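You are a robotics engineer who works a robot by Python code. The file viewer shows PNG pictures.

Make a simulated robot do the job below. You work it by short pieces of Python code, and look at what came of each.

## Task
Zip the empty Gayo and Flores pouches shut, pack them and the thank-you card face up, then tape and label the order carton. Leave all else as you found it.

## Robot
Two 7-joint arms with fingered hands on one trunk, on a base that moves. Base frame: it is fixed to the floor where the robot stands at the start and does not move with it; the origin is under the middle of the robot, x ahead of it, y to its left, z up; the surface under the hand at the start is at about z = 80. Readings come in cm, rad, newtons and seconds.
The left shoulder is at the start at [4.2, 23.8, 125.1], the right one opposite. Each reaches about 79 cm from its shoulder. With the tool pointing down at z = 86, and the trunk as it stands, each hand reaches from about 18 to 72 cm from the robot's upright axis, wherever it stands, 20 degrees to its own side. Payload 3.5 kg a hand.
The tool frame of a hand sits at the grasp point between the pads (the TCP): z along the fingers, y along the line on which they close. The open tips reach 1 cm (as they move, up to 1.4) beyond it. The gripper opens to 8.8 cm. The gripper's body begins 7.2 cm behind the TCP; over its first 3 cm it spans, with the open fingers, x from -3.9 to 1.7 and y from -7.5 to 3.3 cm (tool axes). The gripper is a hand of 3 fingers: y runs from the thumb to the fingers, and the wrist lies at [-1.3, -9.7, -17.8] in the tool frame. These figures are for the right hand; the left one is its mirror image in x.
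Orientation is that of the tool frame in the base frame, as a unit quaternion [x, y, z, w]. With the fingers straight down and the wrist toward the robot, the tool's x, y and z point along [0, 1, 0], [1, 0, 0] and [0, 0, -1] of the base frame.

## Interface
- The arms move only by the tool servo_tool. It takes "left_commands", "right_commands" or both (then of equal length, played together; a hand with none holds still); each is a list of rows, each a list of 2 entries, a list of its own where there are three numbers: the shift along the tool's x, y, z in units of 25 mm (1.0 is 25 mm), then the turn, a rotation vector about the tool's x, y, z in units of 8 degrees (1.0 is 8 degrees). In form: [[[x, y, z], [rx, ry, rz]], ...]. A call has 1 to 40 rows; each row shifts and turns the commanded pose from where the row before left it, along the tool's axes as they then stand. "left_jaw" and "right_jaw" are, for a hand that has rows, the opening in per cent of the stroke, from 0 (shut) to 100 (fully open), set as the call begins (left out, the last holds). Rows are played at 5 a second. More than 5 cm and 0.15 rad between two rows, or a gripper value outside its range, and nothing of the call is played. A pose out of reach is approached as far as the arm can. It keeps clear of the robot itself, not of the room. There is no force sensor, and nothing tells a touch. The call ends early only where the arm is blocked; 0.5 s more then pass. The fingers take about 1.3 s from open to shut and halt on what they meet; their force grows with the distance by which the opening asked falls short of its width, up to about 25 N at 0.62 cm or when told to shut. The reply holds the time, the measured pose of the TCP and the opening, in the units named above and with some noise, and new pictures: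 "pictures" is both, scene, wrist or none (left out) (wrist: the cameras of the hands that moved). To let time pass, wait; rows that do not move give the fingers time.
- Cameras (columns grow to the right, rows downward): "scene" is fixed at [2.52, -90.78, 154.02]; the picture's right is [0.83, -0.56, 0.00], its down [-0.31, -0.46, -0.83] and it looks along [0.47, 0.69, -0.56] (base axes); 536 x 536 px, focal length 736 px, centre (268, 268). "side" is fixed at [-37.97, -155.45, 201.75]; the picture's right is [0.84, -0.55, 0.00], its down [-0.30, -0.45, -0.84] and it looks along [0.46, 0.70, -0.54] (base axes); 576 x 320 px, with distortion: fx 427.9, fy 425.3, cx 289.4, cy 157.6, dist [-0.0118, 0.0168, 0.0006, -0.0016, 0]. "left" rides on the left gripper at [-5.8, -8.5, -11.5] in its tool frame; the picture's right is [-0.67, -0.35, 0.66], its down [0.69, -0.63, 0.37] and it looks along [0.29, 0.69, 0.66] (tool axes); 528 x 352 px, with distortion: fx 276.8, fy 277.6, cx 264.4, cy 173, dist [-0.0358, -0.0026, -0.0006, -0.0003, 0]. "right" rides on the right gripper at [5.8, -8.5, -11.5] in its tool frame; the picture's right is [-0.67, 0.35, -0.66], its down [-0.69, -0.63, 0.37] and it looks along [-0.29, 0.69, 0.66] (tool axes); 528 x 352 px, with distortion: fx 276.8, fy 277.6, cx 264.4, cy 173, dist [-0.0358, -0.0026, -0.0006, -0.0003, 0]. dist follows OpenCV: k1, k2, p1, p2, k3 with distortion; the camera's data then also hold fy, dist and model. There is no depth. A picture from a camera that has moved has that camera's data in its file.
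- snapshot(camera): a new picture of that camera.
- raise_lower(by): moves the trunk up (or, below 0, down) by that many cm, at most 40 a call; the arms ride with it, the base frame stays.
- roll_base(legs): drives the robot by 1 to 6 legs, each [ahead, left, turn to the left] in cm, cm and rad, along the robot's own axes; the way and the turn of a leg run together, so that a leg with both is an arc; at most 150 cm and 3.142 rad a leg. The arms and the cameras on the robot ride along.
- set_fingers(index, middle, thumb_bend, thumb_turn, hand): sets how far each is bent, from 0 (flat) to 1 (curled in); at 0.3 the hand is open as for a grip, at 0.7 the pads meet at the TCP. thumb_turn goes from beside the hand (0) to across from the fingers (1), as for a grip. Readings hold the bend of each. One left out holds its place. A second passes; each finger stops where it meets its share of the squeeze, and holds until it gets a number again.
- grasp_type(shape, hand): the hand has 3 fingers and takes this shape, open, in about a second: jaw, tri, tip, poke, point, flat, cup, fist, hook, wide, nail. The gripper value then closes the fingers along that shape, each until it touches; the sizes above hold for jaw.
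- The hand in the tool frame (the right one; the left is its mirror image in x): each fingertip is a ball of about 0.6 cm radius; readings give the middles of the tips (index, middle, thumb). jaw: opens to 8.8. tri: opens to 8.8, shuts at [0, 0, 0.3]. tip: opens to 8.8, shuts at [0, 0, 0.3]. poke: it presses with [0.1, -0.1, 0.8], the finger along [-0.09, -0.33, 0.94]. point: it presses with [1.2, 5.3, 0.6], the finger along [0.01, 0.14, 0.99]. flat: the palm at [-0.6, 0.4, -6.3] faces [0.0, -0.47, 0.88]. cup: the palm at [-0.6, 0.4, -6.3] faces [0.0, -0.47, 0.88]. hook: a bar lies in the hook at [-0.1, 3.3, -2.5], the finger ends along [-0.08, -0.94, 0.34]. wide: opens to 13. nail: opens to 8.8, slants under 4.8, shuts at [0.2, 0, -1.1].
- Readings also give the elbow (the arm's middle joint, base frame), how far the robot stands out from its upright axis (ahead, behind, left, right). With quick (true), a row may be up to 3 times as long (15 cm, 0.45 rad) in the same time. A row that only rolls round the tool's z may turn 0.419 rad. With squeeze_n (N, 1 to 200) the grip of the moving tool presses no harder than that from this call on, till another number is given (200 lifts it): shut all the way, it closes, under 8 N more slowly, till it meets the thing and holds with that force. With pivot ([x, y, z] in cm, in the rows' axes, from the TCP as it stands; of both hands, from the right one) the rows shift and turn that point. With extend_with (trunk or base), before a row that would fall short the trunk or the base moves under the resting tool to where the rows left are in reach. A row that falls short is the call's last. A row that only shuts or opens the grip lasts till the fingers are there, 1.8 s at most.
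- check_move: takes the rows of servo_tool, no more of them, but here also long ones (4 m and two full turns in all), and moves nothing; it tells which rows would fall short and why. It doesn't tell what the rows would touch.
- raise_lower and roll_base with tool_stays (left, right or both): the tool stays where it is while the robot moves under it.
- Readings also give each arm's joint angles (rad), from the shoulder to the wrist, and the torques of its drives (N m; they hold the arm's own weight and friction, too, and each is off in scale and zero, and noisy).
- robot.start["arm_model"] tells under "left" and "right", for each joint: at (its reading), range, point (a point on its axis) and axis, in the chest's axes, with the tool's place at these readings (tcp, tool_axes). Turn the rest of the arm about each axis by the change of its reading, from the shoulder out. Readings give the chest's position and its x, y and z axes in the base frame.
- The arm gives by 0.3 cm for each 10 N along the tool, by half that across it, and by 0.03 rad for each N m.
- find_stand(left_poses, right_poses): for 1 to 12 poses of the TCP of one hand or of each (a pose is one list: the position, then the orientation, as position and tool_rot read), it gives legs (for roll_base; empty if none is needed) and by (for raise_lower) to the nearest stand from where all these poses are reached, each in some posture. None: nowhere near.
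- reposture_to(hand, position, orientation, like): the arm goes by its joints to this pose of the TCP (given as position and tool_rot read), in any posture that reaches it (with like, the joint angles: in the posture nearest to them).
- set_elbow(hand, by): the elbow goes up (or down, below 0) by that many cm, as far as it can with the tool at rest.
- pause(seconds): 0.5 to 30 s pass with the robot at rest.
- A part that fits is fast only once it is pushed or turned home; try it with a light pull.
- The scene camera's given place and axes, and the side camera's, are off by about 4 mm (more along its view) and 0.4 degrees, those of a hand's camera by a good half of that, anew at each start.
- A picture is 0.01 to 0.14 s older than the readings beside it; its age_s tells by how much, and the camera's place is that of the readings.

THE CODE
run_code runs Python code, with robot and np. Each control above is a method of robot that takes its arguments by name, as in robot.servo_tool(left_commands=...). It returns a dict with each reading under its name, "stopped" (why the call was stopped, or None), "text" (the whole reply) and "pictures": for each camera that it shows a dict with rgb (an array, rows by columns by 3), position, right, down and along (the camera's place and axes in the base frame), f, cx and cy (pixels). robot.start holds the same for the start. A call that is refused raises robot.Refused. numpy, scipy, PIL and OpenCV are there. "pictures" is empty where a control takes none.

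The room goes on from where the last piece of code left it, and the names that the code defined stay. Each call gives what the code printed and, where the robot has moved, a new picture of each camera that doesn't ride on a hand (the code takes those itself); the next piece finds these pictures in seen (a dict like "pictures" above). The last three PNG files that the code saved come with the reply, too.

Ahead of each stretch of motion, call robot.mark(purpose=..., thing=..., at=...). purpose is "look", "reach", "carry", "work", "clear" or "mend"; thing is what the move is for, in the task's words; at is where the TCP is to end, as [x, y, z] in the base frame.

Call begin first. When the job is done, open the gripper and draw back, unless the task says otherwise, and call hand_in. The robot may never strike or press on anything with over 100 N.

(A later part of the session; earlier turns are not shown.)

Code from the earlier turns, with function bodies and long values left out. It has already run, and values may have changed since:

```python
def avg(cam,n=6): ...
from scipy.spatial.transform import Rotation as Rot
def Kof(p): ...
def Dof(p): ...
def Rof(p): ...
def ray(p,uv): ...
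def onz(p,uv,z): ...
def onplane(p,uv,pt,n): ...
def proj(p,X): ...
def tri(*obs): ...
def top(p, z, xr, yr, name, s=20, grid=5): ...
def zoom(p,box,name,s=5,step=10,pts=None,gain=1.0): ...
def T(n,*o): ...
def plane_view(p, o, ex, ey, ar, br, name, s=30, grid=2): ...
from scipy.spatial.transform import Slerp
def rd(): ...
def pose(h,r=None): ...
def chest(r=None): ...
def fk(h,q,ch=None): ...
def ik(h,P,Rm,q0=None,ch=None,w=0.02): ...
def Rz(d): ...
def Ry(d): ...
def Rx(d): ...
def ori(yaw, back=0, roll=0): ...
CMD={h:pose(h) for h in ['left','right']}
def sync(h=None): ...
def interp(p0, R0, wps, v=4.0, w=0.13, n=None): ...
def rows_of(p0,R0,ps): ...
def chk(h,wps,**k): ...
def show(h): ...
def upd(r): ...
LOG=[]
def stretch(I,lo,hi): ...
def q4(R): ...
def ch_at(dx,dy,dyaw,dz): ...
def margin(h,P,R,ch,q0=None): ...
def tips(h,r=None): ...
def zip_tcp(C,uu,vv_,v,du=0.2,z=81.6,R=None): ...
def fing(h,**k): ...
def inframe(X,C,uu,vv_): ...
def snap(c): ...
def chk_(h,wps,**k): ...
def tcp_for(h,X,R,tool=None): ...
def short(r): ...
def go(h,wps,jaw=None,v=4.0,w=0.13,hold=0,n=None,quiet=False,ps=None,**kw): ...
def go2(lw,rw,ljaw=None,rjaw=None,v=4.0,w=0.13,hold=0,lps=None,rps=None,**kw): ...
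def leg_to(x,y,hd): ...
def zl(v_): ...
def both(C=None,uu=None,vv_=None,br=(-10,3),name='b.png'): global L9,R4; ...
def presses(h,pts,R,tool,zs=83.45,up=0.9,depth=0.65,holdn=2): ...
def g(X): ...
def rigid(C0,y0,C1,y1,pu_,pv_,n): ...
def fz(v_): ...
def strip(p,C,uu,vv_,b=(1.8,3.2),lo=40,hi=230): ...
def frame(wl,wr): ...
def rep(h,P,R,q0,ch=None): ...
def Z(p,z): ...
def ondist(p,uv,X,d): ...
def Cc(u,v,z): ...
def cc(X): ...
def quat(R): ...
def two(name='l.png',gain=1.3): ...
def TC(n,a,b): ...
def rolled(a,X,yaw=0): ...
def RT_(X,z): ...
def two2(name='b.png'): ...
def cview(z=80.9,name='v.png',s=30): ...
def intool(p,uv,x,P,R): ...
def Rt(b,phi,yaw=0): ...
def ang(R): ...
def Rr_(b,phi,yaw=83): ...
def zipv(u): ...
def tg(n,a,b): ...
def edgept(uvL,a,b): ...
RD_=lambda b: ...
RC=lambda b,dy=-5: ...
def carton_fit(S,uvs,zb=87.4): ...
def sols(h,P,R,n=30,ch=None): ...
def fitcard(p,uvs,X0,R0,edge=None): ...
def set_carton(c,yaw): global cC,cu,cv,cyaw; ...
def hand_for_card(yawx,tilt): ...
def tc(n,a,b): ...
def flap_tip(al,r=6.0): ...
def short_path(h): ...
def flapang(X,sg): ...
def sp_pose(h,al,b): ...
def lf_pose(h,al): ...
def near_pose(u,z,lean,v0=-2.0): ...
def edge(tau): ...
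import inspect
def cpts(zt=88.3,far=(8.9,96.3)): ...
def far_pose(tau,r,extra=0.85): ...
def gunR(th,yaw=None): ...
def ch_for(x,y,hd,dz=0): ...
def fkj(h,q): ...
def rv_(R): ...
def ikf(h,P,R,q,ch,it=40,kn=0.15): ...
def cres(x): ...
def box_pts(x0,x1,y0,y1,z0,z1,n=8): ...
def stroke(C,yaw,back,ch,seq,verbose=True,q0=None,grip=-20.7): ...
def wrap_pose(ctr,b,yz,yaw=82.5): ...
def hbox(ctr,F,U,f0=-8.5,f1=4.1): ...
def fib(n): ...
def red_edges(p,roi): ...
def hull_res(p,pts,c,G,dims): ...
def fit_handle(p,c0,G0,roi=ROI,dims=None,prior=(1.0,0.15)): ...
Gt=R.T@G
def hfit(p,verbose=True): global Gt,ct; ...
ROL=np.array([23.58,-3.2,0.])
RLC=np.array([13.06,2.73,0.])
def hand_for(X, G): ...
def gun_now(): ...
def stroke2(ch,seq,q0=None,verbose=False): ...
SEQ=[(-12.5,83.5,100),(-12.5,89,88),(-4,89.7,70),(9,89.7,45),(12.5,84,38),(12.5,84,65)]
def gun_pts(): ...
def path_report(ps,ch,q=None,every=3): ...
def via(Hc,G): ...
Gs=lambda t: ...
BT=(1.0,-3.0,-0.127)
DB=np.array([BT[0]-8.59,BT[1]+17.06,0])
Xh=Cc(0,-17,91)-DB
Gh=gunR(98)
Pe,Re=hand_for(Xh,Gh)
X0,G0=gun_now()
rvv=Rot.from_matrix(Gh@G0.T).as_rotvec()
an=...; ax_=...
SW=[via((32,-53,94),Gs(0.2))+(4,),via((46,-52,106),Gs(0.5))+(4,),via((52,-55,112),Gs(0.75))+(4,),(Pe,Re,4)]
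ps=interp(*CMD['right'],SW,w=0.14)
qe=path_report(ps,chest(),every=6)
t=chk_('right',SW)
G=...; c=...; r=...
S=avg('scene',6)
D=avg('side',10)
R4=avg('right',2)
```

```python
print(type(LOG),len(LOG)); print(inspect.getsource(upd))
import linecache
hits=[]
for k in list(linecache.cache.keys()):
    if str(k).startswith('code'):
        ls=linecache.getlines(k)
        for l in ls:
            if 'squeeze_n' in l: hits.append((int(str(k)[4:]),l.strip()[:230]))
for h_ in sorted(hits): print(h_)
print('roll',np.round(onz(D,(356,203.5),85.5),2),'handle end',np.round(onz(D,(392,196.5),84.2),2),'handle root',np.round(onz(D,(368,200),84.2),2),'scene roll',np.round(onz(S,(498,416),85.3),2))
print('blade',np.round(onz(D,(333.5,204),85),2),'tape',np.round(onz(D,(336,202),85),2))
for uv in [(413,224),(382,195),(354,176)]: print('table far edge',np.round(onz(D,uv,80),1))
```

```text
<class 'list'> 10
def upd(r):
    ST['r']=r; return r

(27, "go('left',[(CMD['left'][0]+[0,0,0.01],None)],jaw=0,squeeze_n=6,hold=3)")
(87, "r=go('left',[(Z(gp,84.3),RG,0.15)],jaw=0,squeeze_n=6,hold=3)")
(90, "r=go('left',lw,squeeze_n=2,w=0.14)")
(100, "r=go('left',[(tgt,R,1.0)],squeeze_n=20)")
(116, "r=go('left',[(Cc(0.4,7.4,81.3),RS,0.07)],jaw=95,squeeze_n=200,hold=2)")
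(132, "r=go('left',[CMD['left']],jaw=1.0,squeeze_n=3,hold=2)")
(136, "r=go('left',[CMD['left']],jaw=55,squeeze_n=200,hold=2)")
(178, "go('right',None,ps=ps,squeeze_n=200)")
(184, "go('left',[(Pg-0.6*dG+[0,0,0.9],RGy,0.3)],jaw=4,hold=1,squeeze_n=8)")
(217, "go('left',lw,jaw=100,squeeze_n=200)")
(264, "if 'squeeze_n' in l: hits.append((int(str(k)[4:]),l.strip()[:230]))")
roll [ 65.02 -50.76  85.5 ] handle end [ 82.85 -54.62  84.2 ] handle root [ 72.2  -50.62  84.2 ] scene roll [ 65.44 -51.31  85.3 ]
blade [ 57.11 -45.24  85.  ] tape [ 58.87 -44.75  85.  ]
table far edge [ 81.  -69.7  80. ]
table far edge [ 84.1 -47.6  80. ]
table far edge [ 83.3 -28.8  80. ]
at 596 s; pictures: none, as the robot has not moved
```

```python
def Gyaw(a): return Rz(a)
def roll_hand(Xc,G,gam,b=0,dn=1.2):
    # hand holding the roll: TCP dn above the gun's mid plane, y at angle gam in the gun frame
    return (np.array(Xc,float)+dn*G[:,2],G@ori(gam,b))
RR_=RLC-ROL
q_now=np.array(rd()['right_joint angles'])
def run_path(ps,ch,q,every=4,verbose=True):
    ms=[];es=[]
    for i,(P,R) in enumerate(ps):
        q,e,m,pts=ikf('right',P,R,q,ch,it=14,kn=0.08); ms.append(m); es.append(e)
        if verbose and (i%every==0 or i==len(ps)-1): print(i,'e %.1f m %.2f'%(e,m),np.round(q,2),'el',np.round(pts[3]),'wr',np.round(pts[5]),'cam',np.round(P+R@[5.8,-8.5,-11.5]))
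    return q,max(es),min(ms)
for gam in (-125,-110,-97):
    print('==== gam',gam)
    pk=roll_hand((65.2,-51,82.9),Rz(160),gam)
    q,e,m=run_path(interp(*CMD['right'],[(pk[0]+[-2,0,12],pk[1]),pk]),chest(),q_now,verbose=False); print('pick',np.round(q,2),round(e,1),round(m,2))
    pb=roll_hand((55.1,-53,82.9),Rz(-2),gam)
    q2,e,m=run_path(interp(*pk,[roll_hand((58,-53,88),Rz(80),gam),pb]),chest(),q,verbose=False); print('putback',np.round(q2,2),round(e,1),round(m,2))
    for b_ in [(8.59,-17.06,-0.127),(2,-10,-0.127),(1,-3,-0.127)]:
        ch=ch_for(*b_); db=np.array([b_[0]-8.59,b_[1]+17.06,0])
        st=roll_hand(Cc(0,-17,91)+gunR(98)@RR_-db,gunR(98),gam)
        q3,e,m=run_path(interp(*pk,[(pk[0]+[-4,-2,6],pk[1]),st]),chest(),q,verbose=False)
        wps=[roll_hand(Cc(0,vv,z)+gunR(th)@RR_,gunR(th),gam) for vv,z,th in SEQ]
        q4,e2,m2=run_path(interp(st[0]+db,st[1],wps,v=5,w=.2),ch,q3,verbose=False)
        print(b_,'swing',np.round(q3,2),round(e,1),round(m,2),'stroke',np.round(q4,2),round(e2,1),round(m2,2))
```

```text
==== gam -125
pick [ 0.84  0.76 -0.6   1.15  1.61 -1.13 -0.21] 0.0 0.57
putback [ 0.88 -0.18  0.54  1.19 -0.04 -2.57  2.74] 0.0 0.06
(8.59, -17.06, -0.127) swing [-0.26  0.62 -0.18  2.22  0.07  0.39 -0.65] 0.0 0.26 stroke [ 0.23  0.02 -1.    1.87 -0.83 -0.56 -0.29] 0.0 0.15
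(2, -10, -0.127) swing [-0.03  0.87 -0.22  1.95  0.4   0.55 -0.8 ] 0.0 0.48 stroke [ 0.26  0.07 -0.73  1.86 -0.39 -0.34 -0.75] 0.0 0.32
(1, -3, -0.127) swing [ 0.06  1.16 -0.39  1.77  0.6   0.87 -0.92] 0.0 0.59 stroke [ 0.22  0.2  -0.59  1.93  0.1  -0.27 -1.17] 0.0 0.34
==== gam -110
pick [ 0.87  0.64 -0.41  0.97  1.72 -1.39 -0.54] 0.0 0.59
putback [ 0.73 -0.08  0.26  1.34  0.2  -2.6   2.61] 0.0 0.21
(8.59, -17.06, -0.127) swing [-0.17  1.03 -0.37  2.28  0.9   0.45 -1.55] 0.0 0.23 stroke [ 0.21 -0.03 -0.96  1.93 -0.43 -0.72 -0.84] 0.0 0.1
(2, -10, -0.127) swing [-0.02  0.33  0.25  1.99  2.18 -0.79 -2.32] 0.0 0.48 stroke [ 0.29  0.06 -0.72  1.92 -0.06 -0.6  -1.13] 0.0 0.24
(1, -3, -0.127) swing [ 0.09  0.35  0.45  1.79  2.29 -1.05 -2.24] 0.0 0.57 stroke [ 0.23  0.17 -0.56  1.99  0.29 -0.56 -1.42] 0.0 0.3
==== gam -97
pick [ 0.95  0.55 -0.28  0.76  1.76 -1.61 -0.79] 0.0 0.54
putback [ 0.64  0.01  0.09  1.45  0.35 -2.57  2.46] 0.0 0.29
(8.59, -17.06, -0.127) swing [-0.25  0.37  0.09  2.32  1.83 -0.65 -2.29] 0.0 0.19 stroke [ 0.35  0.   -1.03  1.96 -0.26 -1.02 -0.87] 0.0 0.05
(2, -10, -0.127) swing [ 0.01  0.32  0.31  2.03  1.97 -0.94 -2.22] 0.0 0.47 stroke [ 0.41  0.13 -0.8   1.95 -0.   -0.87 -1.07] 0.0 0.23
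(1, -3, -0.127) swing [ 0.12  0.34  0.49  1.83  2.13 -1.18 -2.21] 0.0 0.63 stroke [ 0.31  0.22 -0.62  2.03  0.26 -0.8  -1.35] 0.0 0.26
at 596 s; pictures: none, as the robot has not moved
```

```python
GAM=-113
pk=roll_hand((65.2,-51,82.9),Rz(160),GAM)
robot.mark(purpose='mend',thing='tape gun',at=[round(float(x),1) for x in pk[0]])
r=upd(robot.grasp_type(shape='wide',hand='right')); print(r['right_fingertips'],r['right_bend'],r['right_width'])
hv=[(np.array([60.5,-53.5,101.0]),None)]
Rm=Slerp([0,1],Rot.from_matrix([CMD['right'][1],pk[1]]))([0.7]).as_matrix()[0]
hv=[(np.array([60.5,-53.5,101.0]),Rm),(pk[0]+[-2.0,-1.0,9.0],pk[1])]
t=chk_('right',hv); print(t)
run_path(interp(*CMD['right'],hv),chest(),q_now)
if t.startswith('every'):
    r=go('right',hv,w=0.145)
    R4=avg('right',4); D=avg('side',8); S=avg('scene',3)
    zoom(R4,(0,0,528,352),'a.png',s=3,step=20,gain=1.3)
    zoom(D,(300,150,420,250),'b.png',s=10,step=10,gain=1.3)
```

```text
[[0.69, 6.91, -1.13], [-0.87, 6.35, -0.66], [0.08, -7.04, -1.14]] [0.14, 0.2, 0.0, 1.0] 12.69
every row is in reach
0 e 0.0 m 0.59 [ 0.29  1.28 -0.27  1.91  2.27  0.04  0.65] el [ 13. -71. 110.] wr [ 41. -63. 109.] cam [ 45. -59. 117.]
4 e 0.0 m 0.63 [ 0.38  1.03 -0.07  1.66  2.23 -0.7   0.47] el [ 16. -68. 104.] wr [ 45. -68. 110.] cam [ 47. -60. 115.]
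8 e 0.0 m 0.63 [ 0.56  0.98 -0.11  1.46  2.23 -1.15  0.24] el [ 21. -67. 105.] wr [ 49. -69. 111.] cam [ 49. -60. 113.]
12 e 0.0 m 0.75 [ 0.73  0.94 -0.22  1.35  2.11 -1.42  0.03] el [ 25. -65. 106.] wr [ 53. -67. 113.] cam [ 51. -58. 110.]
16 e 0.0 m 0.98 [ 0.84  0.85 -0.36  1.29  1.88 -1.51 -0.17] el [ 29. -63. 106.] wr [ 57. -61. 111.] cam [ 53. -55. 106.]
17 e 0.0 m 1.04 [ 0.87  0.82 -0.4   1.28  1.82 -1.52 -0.22] el [ 29. -62. 106.] wr [ 58. -60. 111.] cam [ 53. -54. 105.]
right t 600.7 pos [ 63.23 -51.81  93.15] err [0.03 0.19 0.05] rot err deg [-0.08 -0.21 -0.07] w 13.0 bend [0.13, 0.15, 0.0, 1.0] tips [[0.55, 6.97, -1.25], [-0.94, 7.13, -1.11], [0.07, -7.09, -1.25]] 
  q [0.904, 0.915, -0.546, 1.3, 1.888, -1.403, -0.243] tq [10.54, 5.17, 7.01, 3.15, 0.29, 0.28, 0.07] elbow [28.89, -63.41, 108.12] stopped None
at 601 s; pictures: scene, side, a.png, b.png
```

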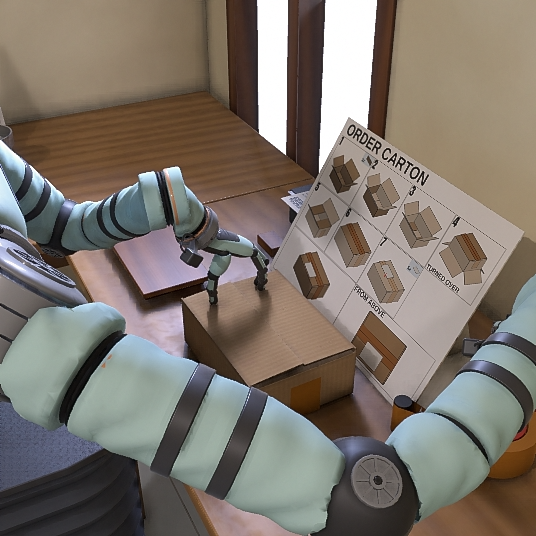

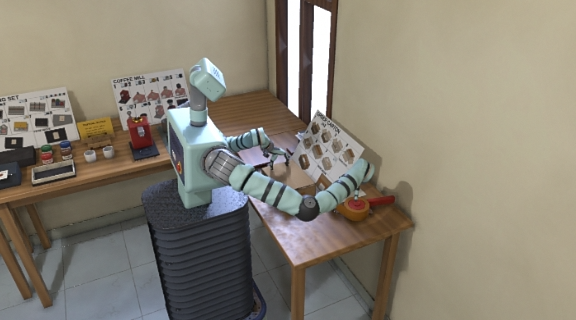

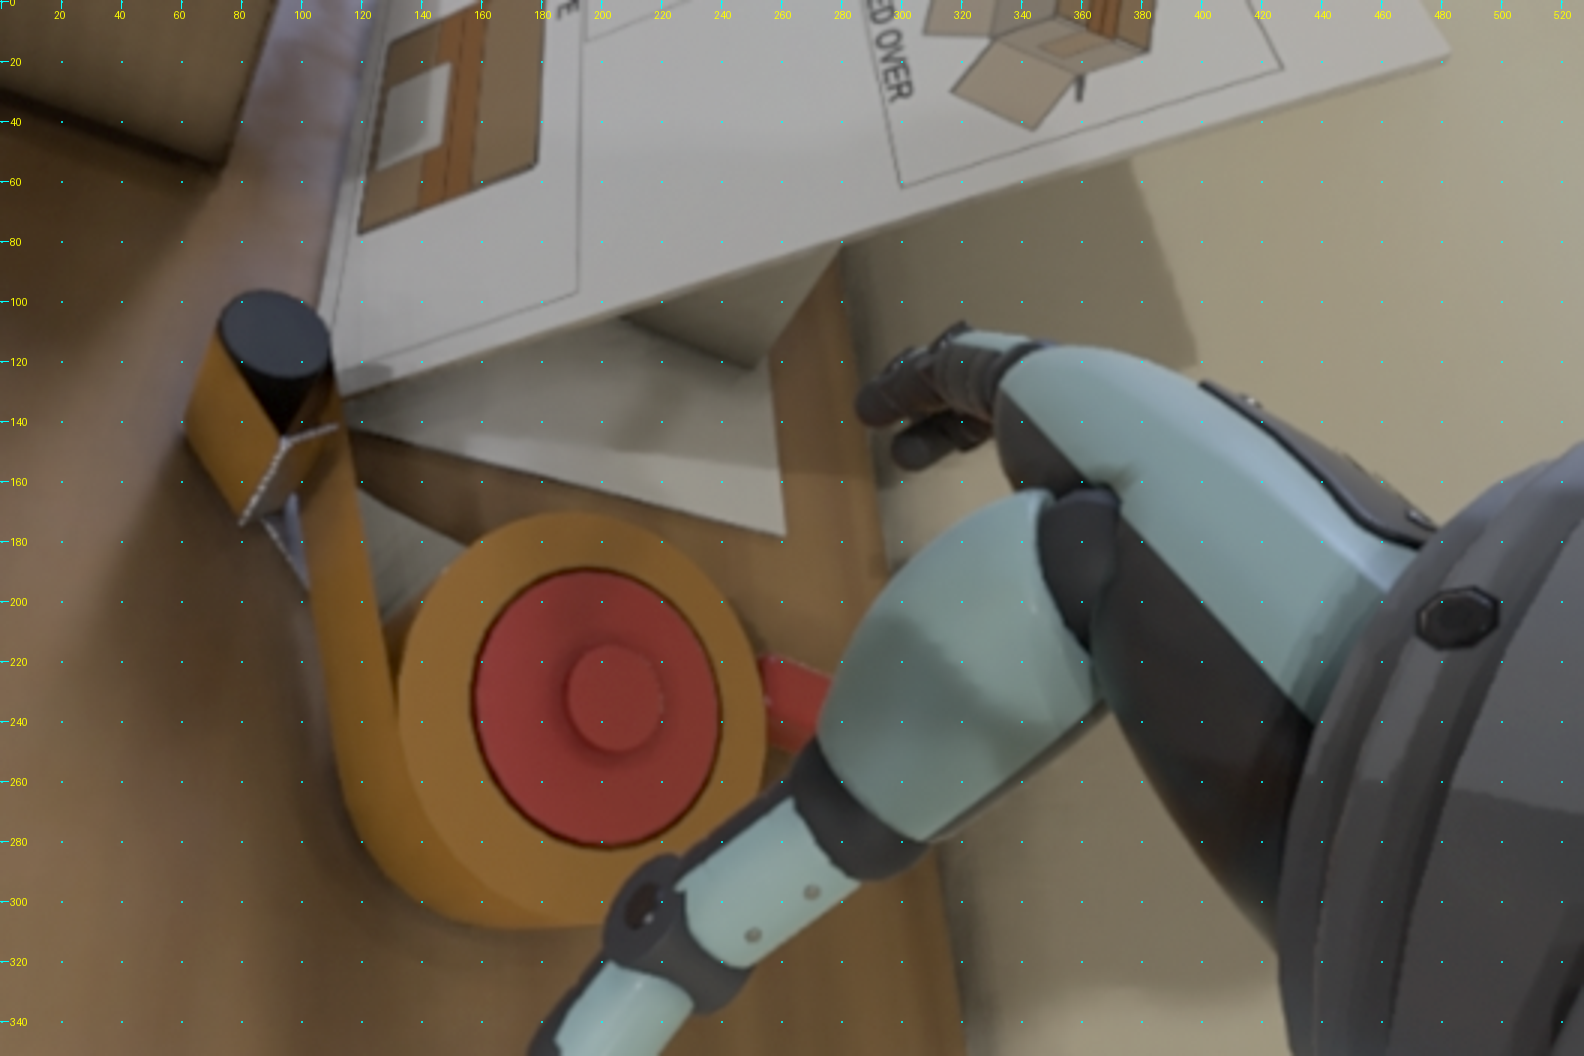

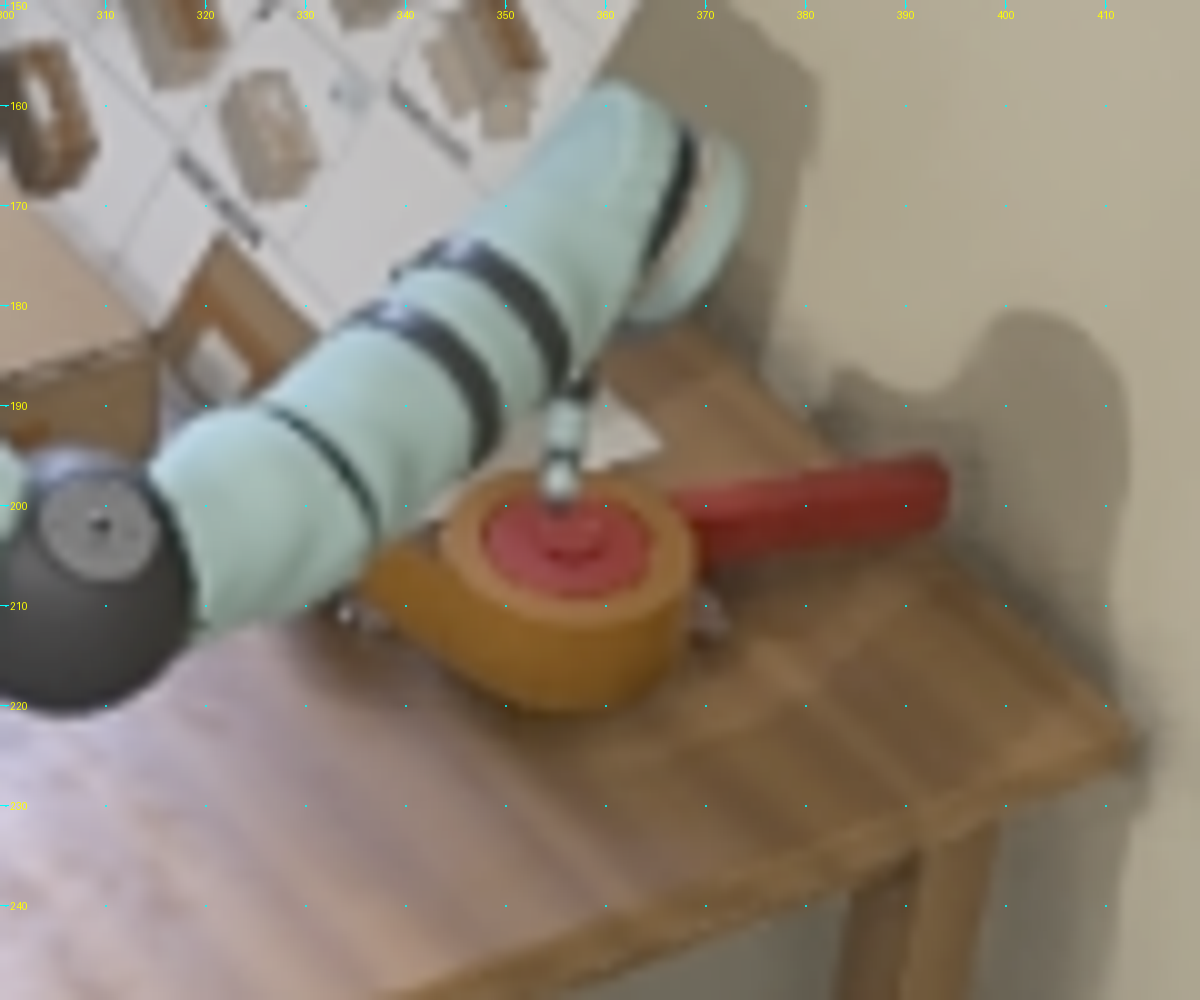

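```python
R4g=avg('right',10)
I=top(R4g,85.3,(52,76),(-60,-36),'a.png',s=50,grid=2)
zoom(R4g,(45,80,175,230),'b.png',s=9,step=10,gain=1.5)
zoom(S,(370,380,450,460),'c.png',s=12,step=10,gain=1.4)
```

```text
at 601 s; pictures: a.png, b.png, c.png
```

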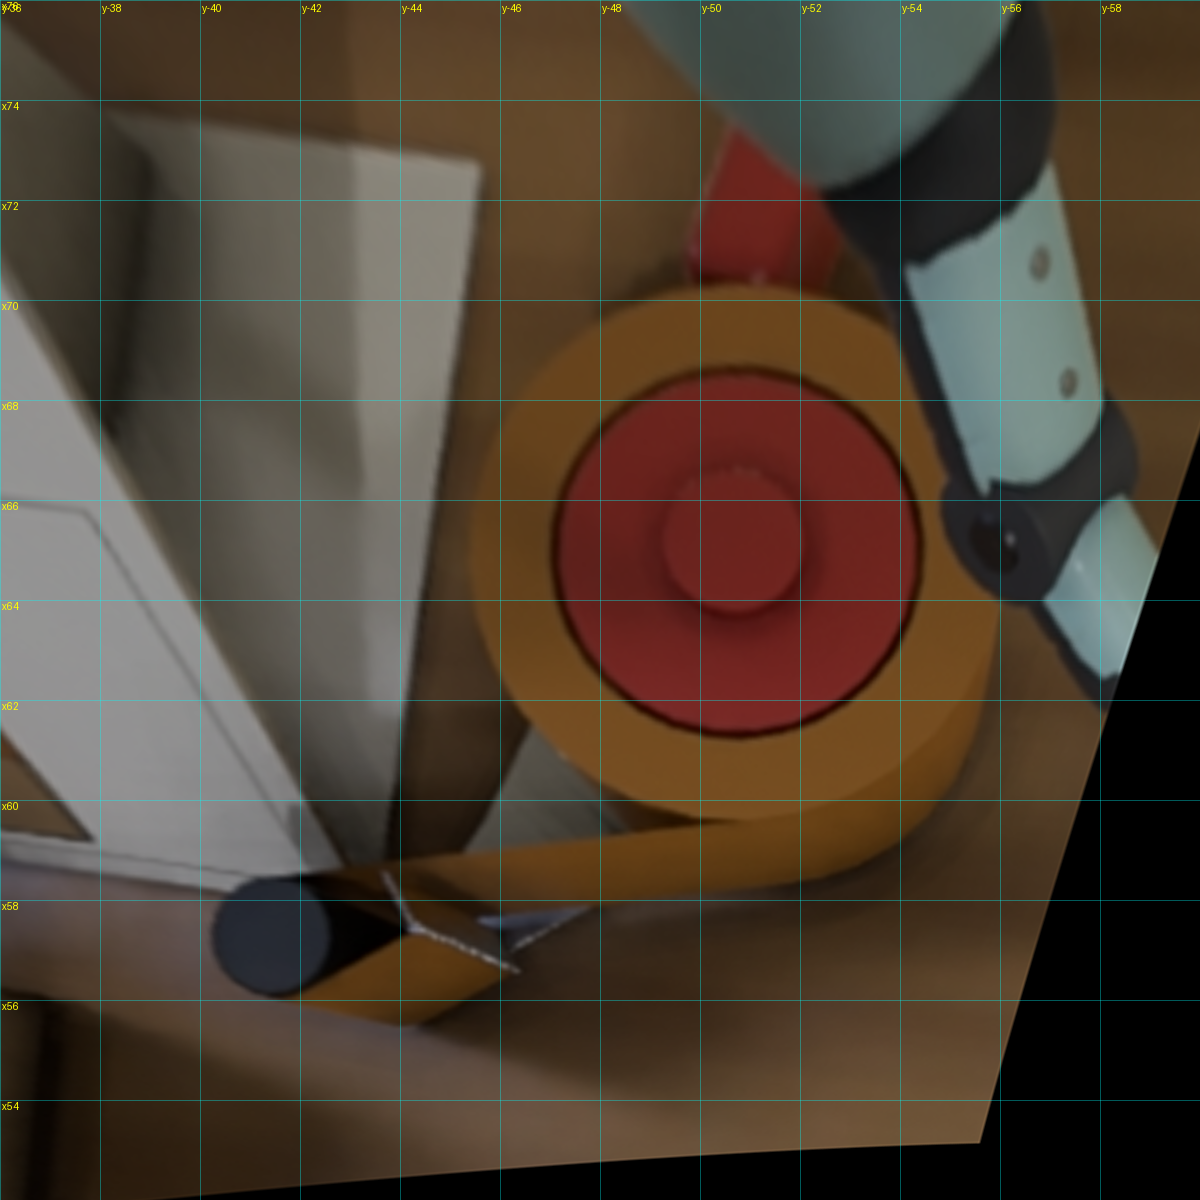

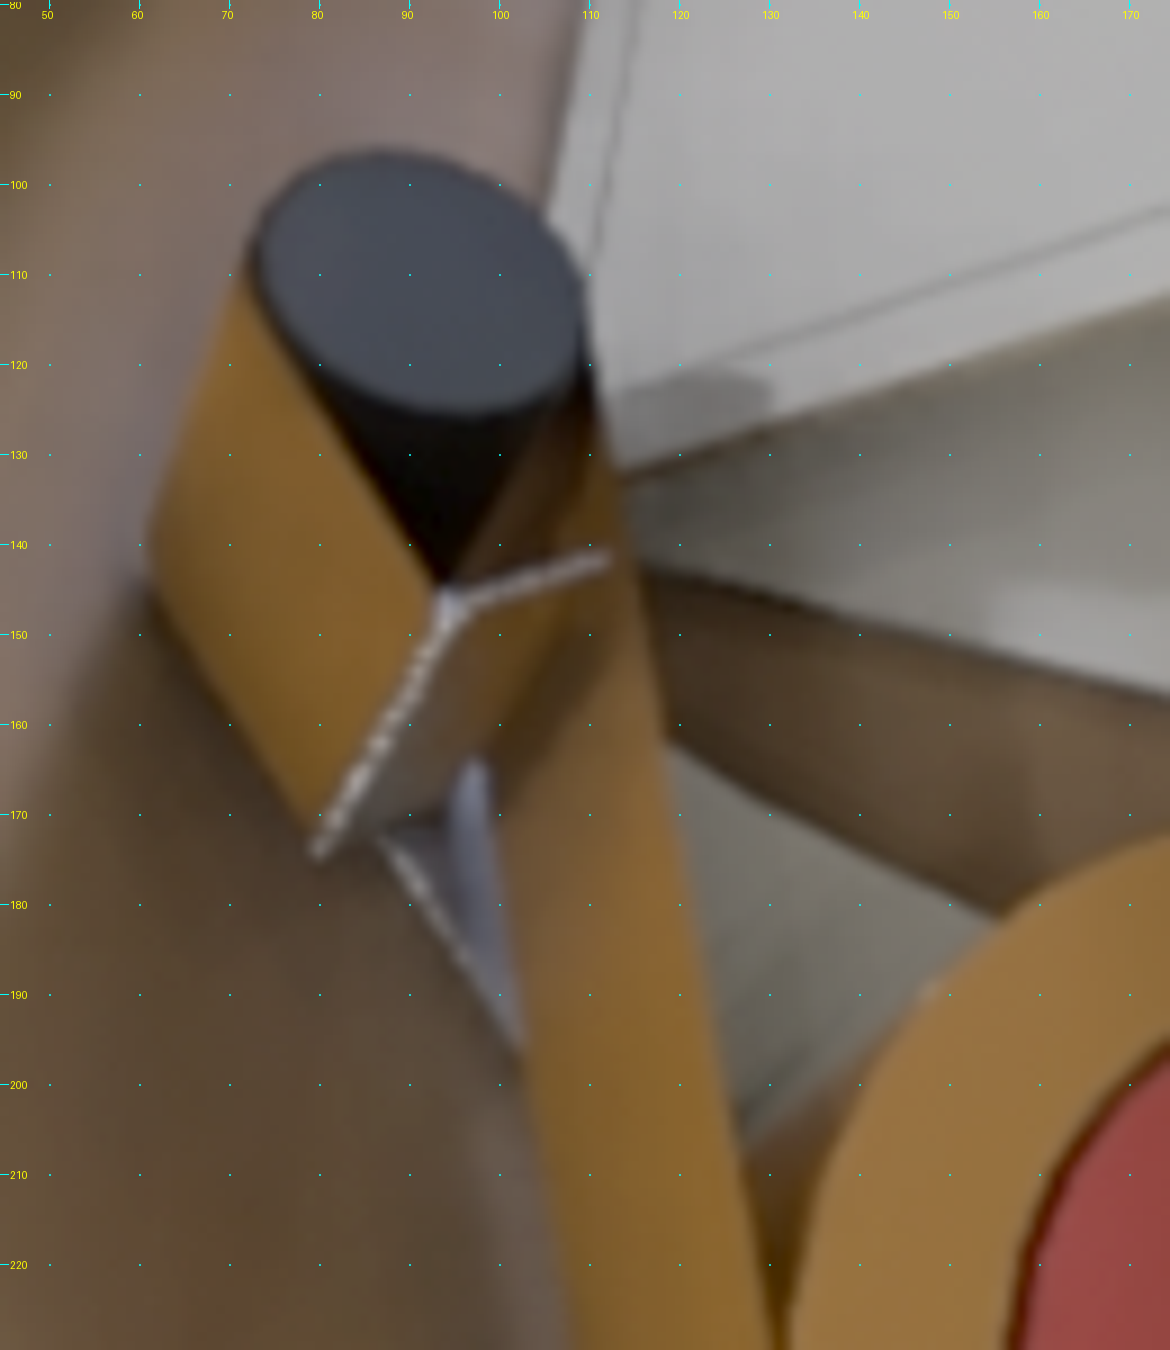

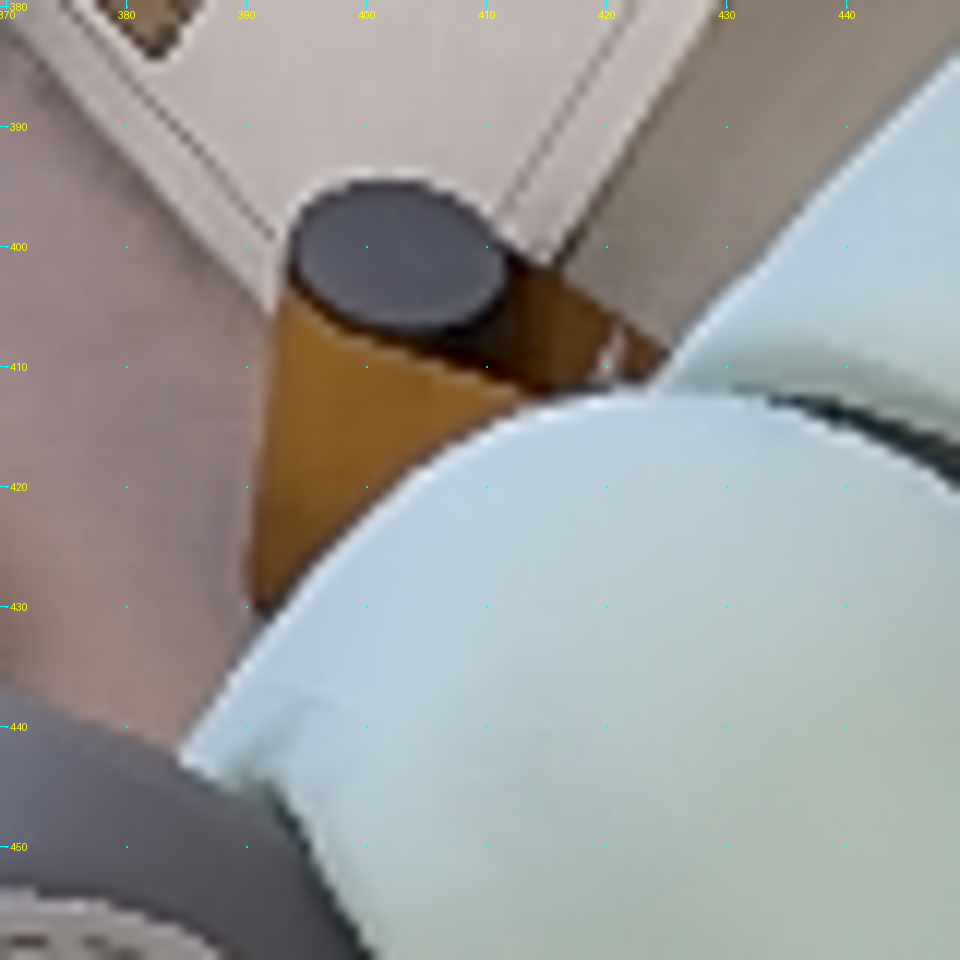

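```python
P,R=pose('right')
def intool_(p,uv,x): return R.T@(onplane(p,uv,P+R@[x,0,0],R[:,0])-P)
for nm,uv,x in [('tip@5.9',(190,321),0.1),('IP@5.9',(220,300),0.1),('MCP@5.9',(277,264),0.1),('IP@7.1',(224,312),0.1),('MCP@7.1',(286,272),0.1),('base',(360,192),0.1),('idx tip',(292,134),0.55),('idx DIP',(304,125),0.6),('idx PIP',(322,119),0.8)]:
    print(nm,np.round(intool_(R4g,uv,x),2))
for uv in [(90,110),(94,147),(80,174)]: print(np.round(onz(R4g,uv,85.3),2),np.round(onz(R4g,uv,80.4),2))
print('roller tri',tri([R4g,S],[(90.5,110.5),(402.7,400.7)]) if True else '')
```

```text
tip@5.9 [ 0.1  -5.47  0.73]
IP@5.9 [ 0.1  -4.59 -0.93]
MCP@5.9 [ 0.1  -3.33 -3.79]
IP@7.1 [ 0.1  -5.13 -1.65]
MCP@7.1 [ 0.1  -3.77 -4.45]
base [ 0.1  -0.88 -7.01]
idx tip [ 0.55  7.93 -0.6 ]
idx DIP [ 0.6   8.03 -1.78]
idx PIP [ 0.8   6.42 -3.95]
[ 57.16 -41.39  85.3 ] [ 58.16 -38.17  80.4 ]
[ 57.41 -44.29  85.3 ] [ 58.48 -41.8   80.4 ]
[ 56.59 -46.34  85.3 ] [ 57.45 -44.37  80.4 ]
Traceback (most recent call last):
  File "code268", line 6, in <module>
    print('roller tri',tri([R4g,S],[(90.5,110.5),(402.7,400.7)]) if True else '')
                       ~~~^^^^^^^^^^^^^^^^^^^^^^^^^^^^^^^^^^^^^^
  File "code3", line 27, in tri
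    o,d=ray(p,uv);M=np.eye(3)-np.outer(d,d);A+=M;b+=M@o;rs.append((o,M))
        ~~~^^^^^^
  File "code3", line 10, in ray
    n=cv2.undistortPoints(np.array([[uv]],float),Kof(p),Dof(p))[0,0]
                          ~~~~~~~~^^^^^^^^^^^^^^
TypeError: float() argument must be a string or a real number, not 'dict'
at 601 s; pictures: none, as the robot has not moved
```

```python
RLC0=np.array([64.95,-50.72,82.9]); GY0=158.9
RLC1=np.array([48.0,-56.5,82.9]); GY1=82.0
pk=roll_hand(RLC0,Rz(GY0),GAM,dn=0.75)
mv=[roll_hand(RLC0+[-5,-2.5,0.3],Rz(GY0-4),GAM,dn=0.75),roll_hand((54,-55.5,83.2),Rz(125),GAM,dn=0.75),roll_hand(RLC1,Rz(GY1),GAM,dn=0.75)]
q=np.array(rd()['right_joint angles'])
q,e,m=run_path(interp(*CMD['right'],[pk]+mv),chest(),q,every=5); print(e,m)
for X_,a in [(RLC0,GY0),(RLC0+[-5,-2.5,0],GY0-4),((56.5,-54.5,83),140),((54,-55.5,83),125),((51,-56,83),103),(RLC1,GY1)]:
    G_=Rz(a); X_=np.array(X_); print(a,'roller',np.round(X_+G_@(ROL-RLC),1),'handle end',np.round(X_+G_@([-6.3,0,0]-RLC),1))
gF1=Rz(GY1)[:,0]; gU1=Rz(GY1)[:,1]; gH1=RLC1-11.5*gF1-2.73*gU1; print(gH1)
hk=wrap_pose(gH1,58,(0,-5.0),GY1+90)
for nm,wp in [('ccw',[(mv[-1][0]+[-3,-4,10],Rz(GY1+GAM+60)@ori(0,10)),(hk[0]+[-6,0,9],ori(GY1+90-50,40)),(hk[0]+[-5,0.7,0],hk[1]),hk])]:
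    q2,e,m=run_path(interp(*mv[-1],wp,w=.145),chest(),q,every=5); print(nm,e,m)
```

```text
0 e 0.0 m 1.02 [ 0.88  0.85 -0.55  1.22  1.84 -1.35 -0.32] el [ 29. -62. 107.] wr [ 58. -59. 108.] cam [ 54. -54. 101.]
5 e 0.0 m 1.08 [ 0.63  0.93 -0.53  1.43  1.64 -1.13 -0.17] el [ 23. -65. 104.] wr [ 52. -60. 102.] cam [ 48. -54.  95.]
10 e 0.0 m 0.69 [ 0.38  1.06 -0.47  1.83  1.11 -1.11  0.73] el [ 16. -67. 104.] wr [ 43. -58. 102.] cam [ 44. -51.  95.]
15 e 0.0 m 0.46 [ 0.24  0.95 -0.38  2.06  0.85 -1.65  1.61] el [ 13. -66. 100.] wr [ 39. -53. 101.] cam [ 44. -47.  95.]
7.791595069056902e-12 0.45779267119772094
158.9 roller [ 57.3 -41.4  82.9] handle end [ 84.  -55.1  82.9]
154.9 roller [ 52.9 -43.4  82.9] handle end [ 78.6 -59.   82.9]
140 roller [ 52.3 -43.2  83. ] handle end [ 73.1 -64.9  83. ]
125 roller [ 52.8 -43.5  83. ] handle end [ 67.3 -69.8  83. ]
103 roller [ 54.4 -44.4  83. ] handle end [ 58.  -74.2  83. ]
82.0 roller [ 55.3 -46.9  82.9] handle end [ 48.  -76.1  82.9]
[ 49.1  -68.27  82.9 ]
0 e 0.0 m 0.44 [ 0.23  1.03 -0.36  2.07  0.93 -1.55  1.46] el [ 13. -67. 102.] wr [ 39. -54. 103.] cam [ 42. -48.  97.]
5 e 0.0 m 0.51 [ 0.23  1.37 -0.25  2.01  1.55 -1.22  0.53] el [ 12. -71. 112.] wr [ 39. -62. 110.] cam [ 38. -55. 104.]
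10 e 0.0 m 0.70 [ 0.4   1.35 -0.3   1.81  1.96 -1.51 -0.22] el [ 14. -71. 112.] wr [ 43. -66. 112.] cam [ 37. -62. 105.]
15 e 0.0 m 0.82 [ 0.52  1.27 -0.41  1.7   1.96 -1.79 -0.78] el [ 17. -70. 111.] wr [ 46. -65. 111.] cam [ 39. -68. 104.]
20 e 0.0 m 0.80 [ 0.46  1.22 -0.41  1.71  1.75 -1.83 -1.4 ] el [ 17. -70. 109.] wr [ 45. -64. 108.] cam [ 42. -71. 102.]
25 e 0.0 m 0.76 [ 0.18  1.12 -0.3   1.75  1.33 -1.37 -2.23] el [ 11. -68. 104.] wr [ 40. -65. 100.] cam [ 42. -73.  95.]
28 e 0.0 m 0.51 [ 0.33  1.04 -0.38  1.54  1.31 -1.28 -2.49] el [ 15. -67. 103.] wr [ 44. -66.  98.] cam [ 47. -74.  94.]
ccw 9.84214653207748e-13 0.43447814726592515
at 601 s; pictures: none, as the robot has not moved
```

```python
robot.mark(purpose='mend',thing='tape gun',at=[round(float(x),1) for x in pk[0]])
pk=roll_hand(RLC0,Rz(GY0),GAM,dn=0.55)
r=go('right',[(pk[0]+[0,0,4],pk[1],2.5),(pk[0],pk[1],1.4)])
r=go('right',[CMD['right']],jaw=0,hold=1)
R4=avg('right',3); D=avg('side',6)
zoom(R4,(0,0,528,352),'a.png',s=3,step=20,gain=1.3)
zoom(D,(300,150,420,250),'b.png',s=10,step=10,gain=1.3)
```

```text
right t 602.4 pos [ 65.01 -50.75  83.73] err [ 0.06 -0.03  0.28] rot err deg [-0.26 -0.02  0.16] w 13.0 bend [0.13, 0.15, 0.0, 1.0] tips [[0.55, 6.97, -1.25], [-0.94, 7.13, -1.11], [0.01, -7.15, -1.27]] 
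  q [0.869, 0.728, -0.565, 1.049, 1.756, -1.246, -0.464] tq [10.01, 2.85, 3.69, 3.09, 0.35, 0.14, 0.06] elbow [30.51, -59.42, 104.0] stopped None
right t 604.0 pos [ 65.09 -50.55  83.83] err [0.14 0.17 0.38] rot err deg [-0.4  -0.08  0.16] w 11.2 bend [0.24, 0.28, 0.0, 1.0] tips [[0.51, 5.71, -0.33], [-0.89, 5.36, 0.24], [0.01, -7.15, -1.27]] 
  q [0.869, 0.728, -0.567, 1.052, 1.752, -1.244, -0.459] tq [9.08, 3.54, 3.33, 2.96, 0.27, 0.0, 0.05] elbow [30.58, -59.16, 103.93] stopped None
at 604 s; pictures: scene, side, a.png, b.png
```

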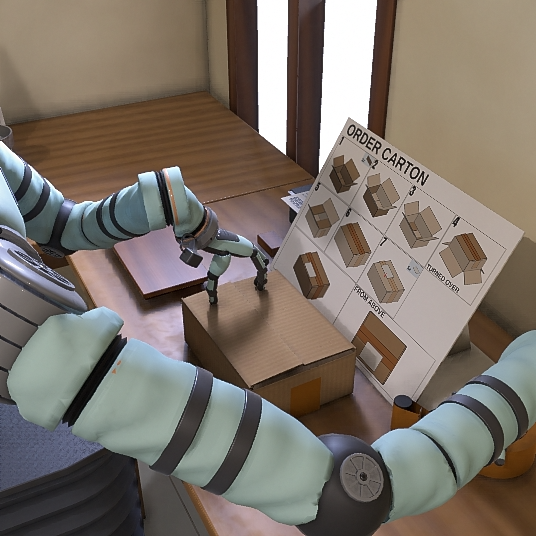

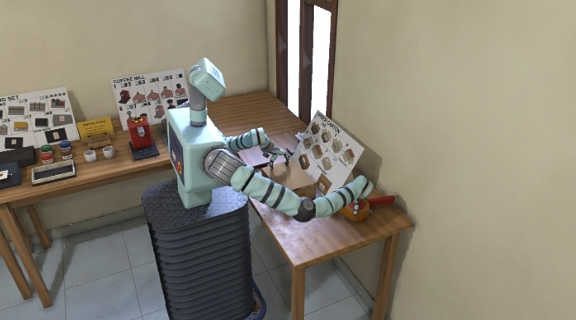

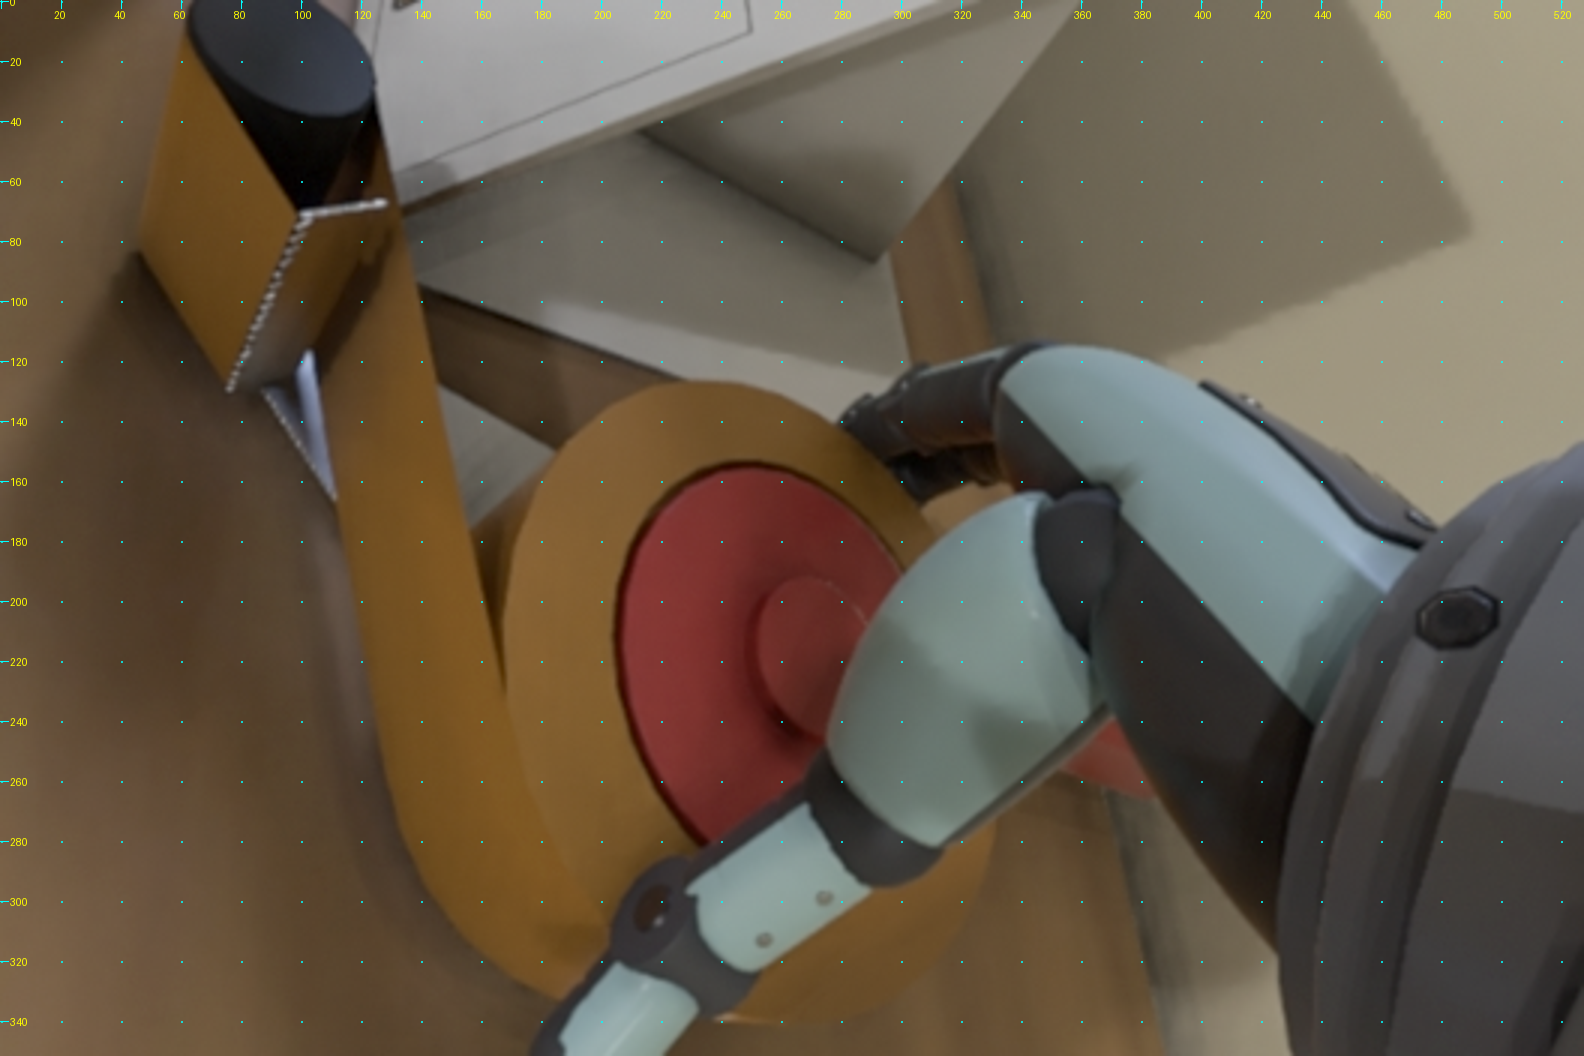

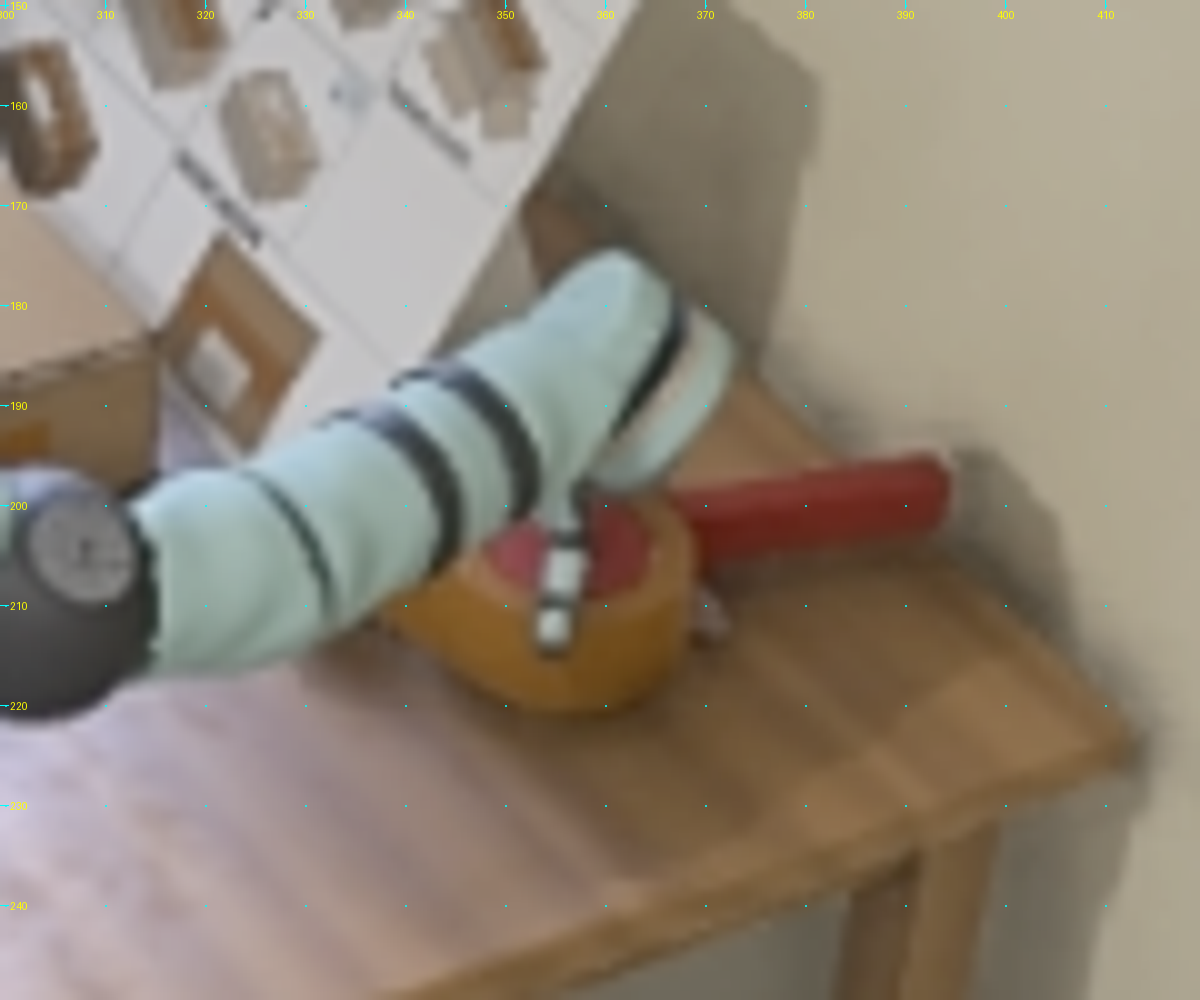

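```python
mv=[roll_hand(RLC0+[-1.5,-0.7,0],Rz(GY0),GAM,dn=0.8)+(0.8,),roll_hand(RLC0+[-5,-2.5,0],Rz(GY0-4),GAM,dn=0.8)+(1.8,),roll_hand((54,-55.5,82.9),Rz(125),GAM,dn=0.8)+(2.0,)]
r=go('right',mv,w=0.11)
R4=avg('right',3); D=avg('side',6)
zoom(R4,(0,0,528,352),'a.png',s=2,step=20,gain=1.3)
zoom(D,(280,150,420,270),'b.png',s=8,step=10,gain=1.3)
```

```text
right t 606.6 pos [ 54.2  -55.44  83.95] err [0.2  0.06 0.25] rot err deg [-0.22 -0.27  0.09] w 11.26 bend [0.27, 0.29, 0.0, 1.0] tips [[0.53, 5.5, -0.08], [-0.88, 5.19, 0.3], [-0.06, -6.97, -1.2]] 
  q [0.447, 1.073, -0.513, 1.761, 1.215, -1.038, 0.532] tq [5.59, 4.95, 5.04, 2.58, 0.15, -0.25, 0.0] elbow [17.6, -67.33, 104.68] stopped None
at 607 s; pictures: scene, side, a.png, b.png
```

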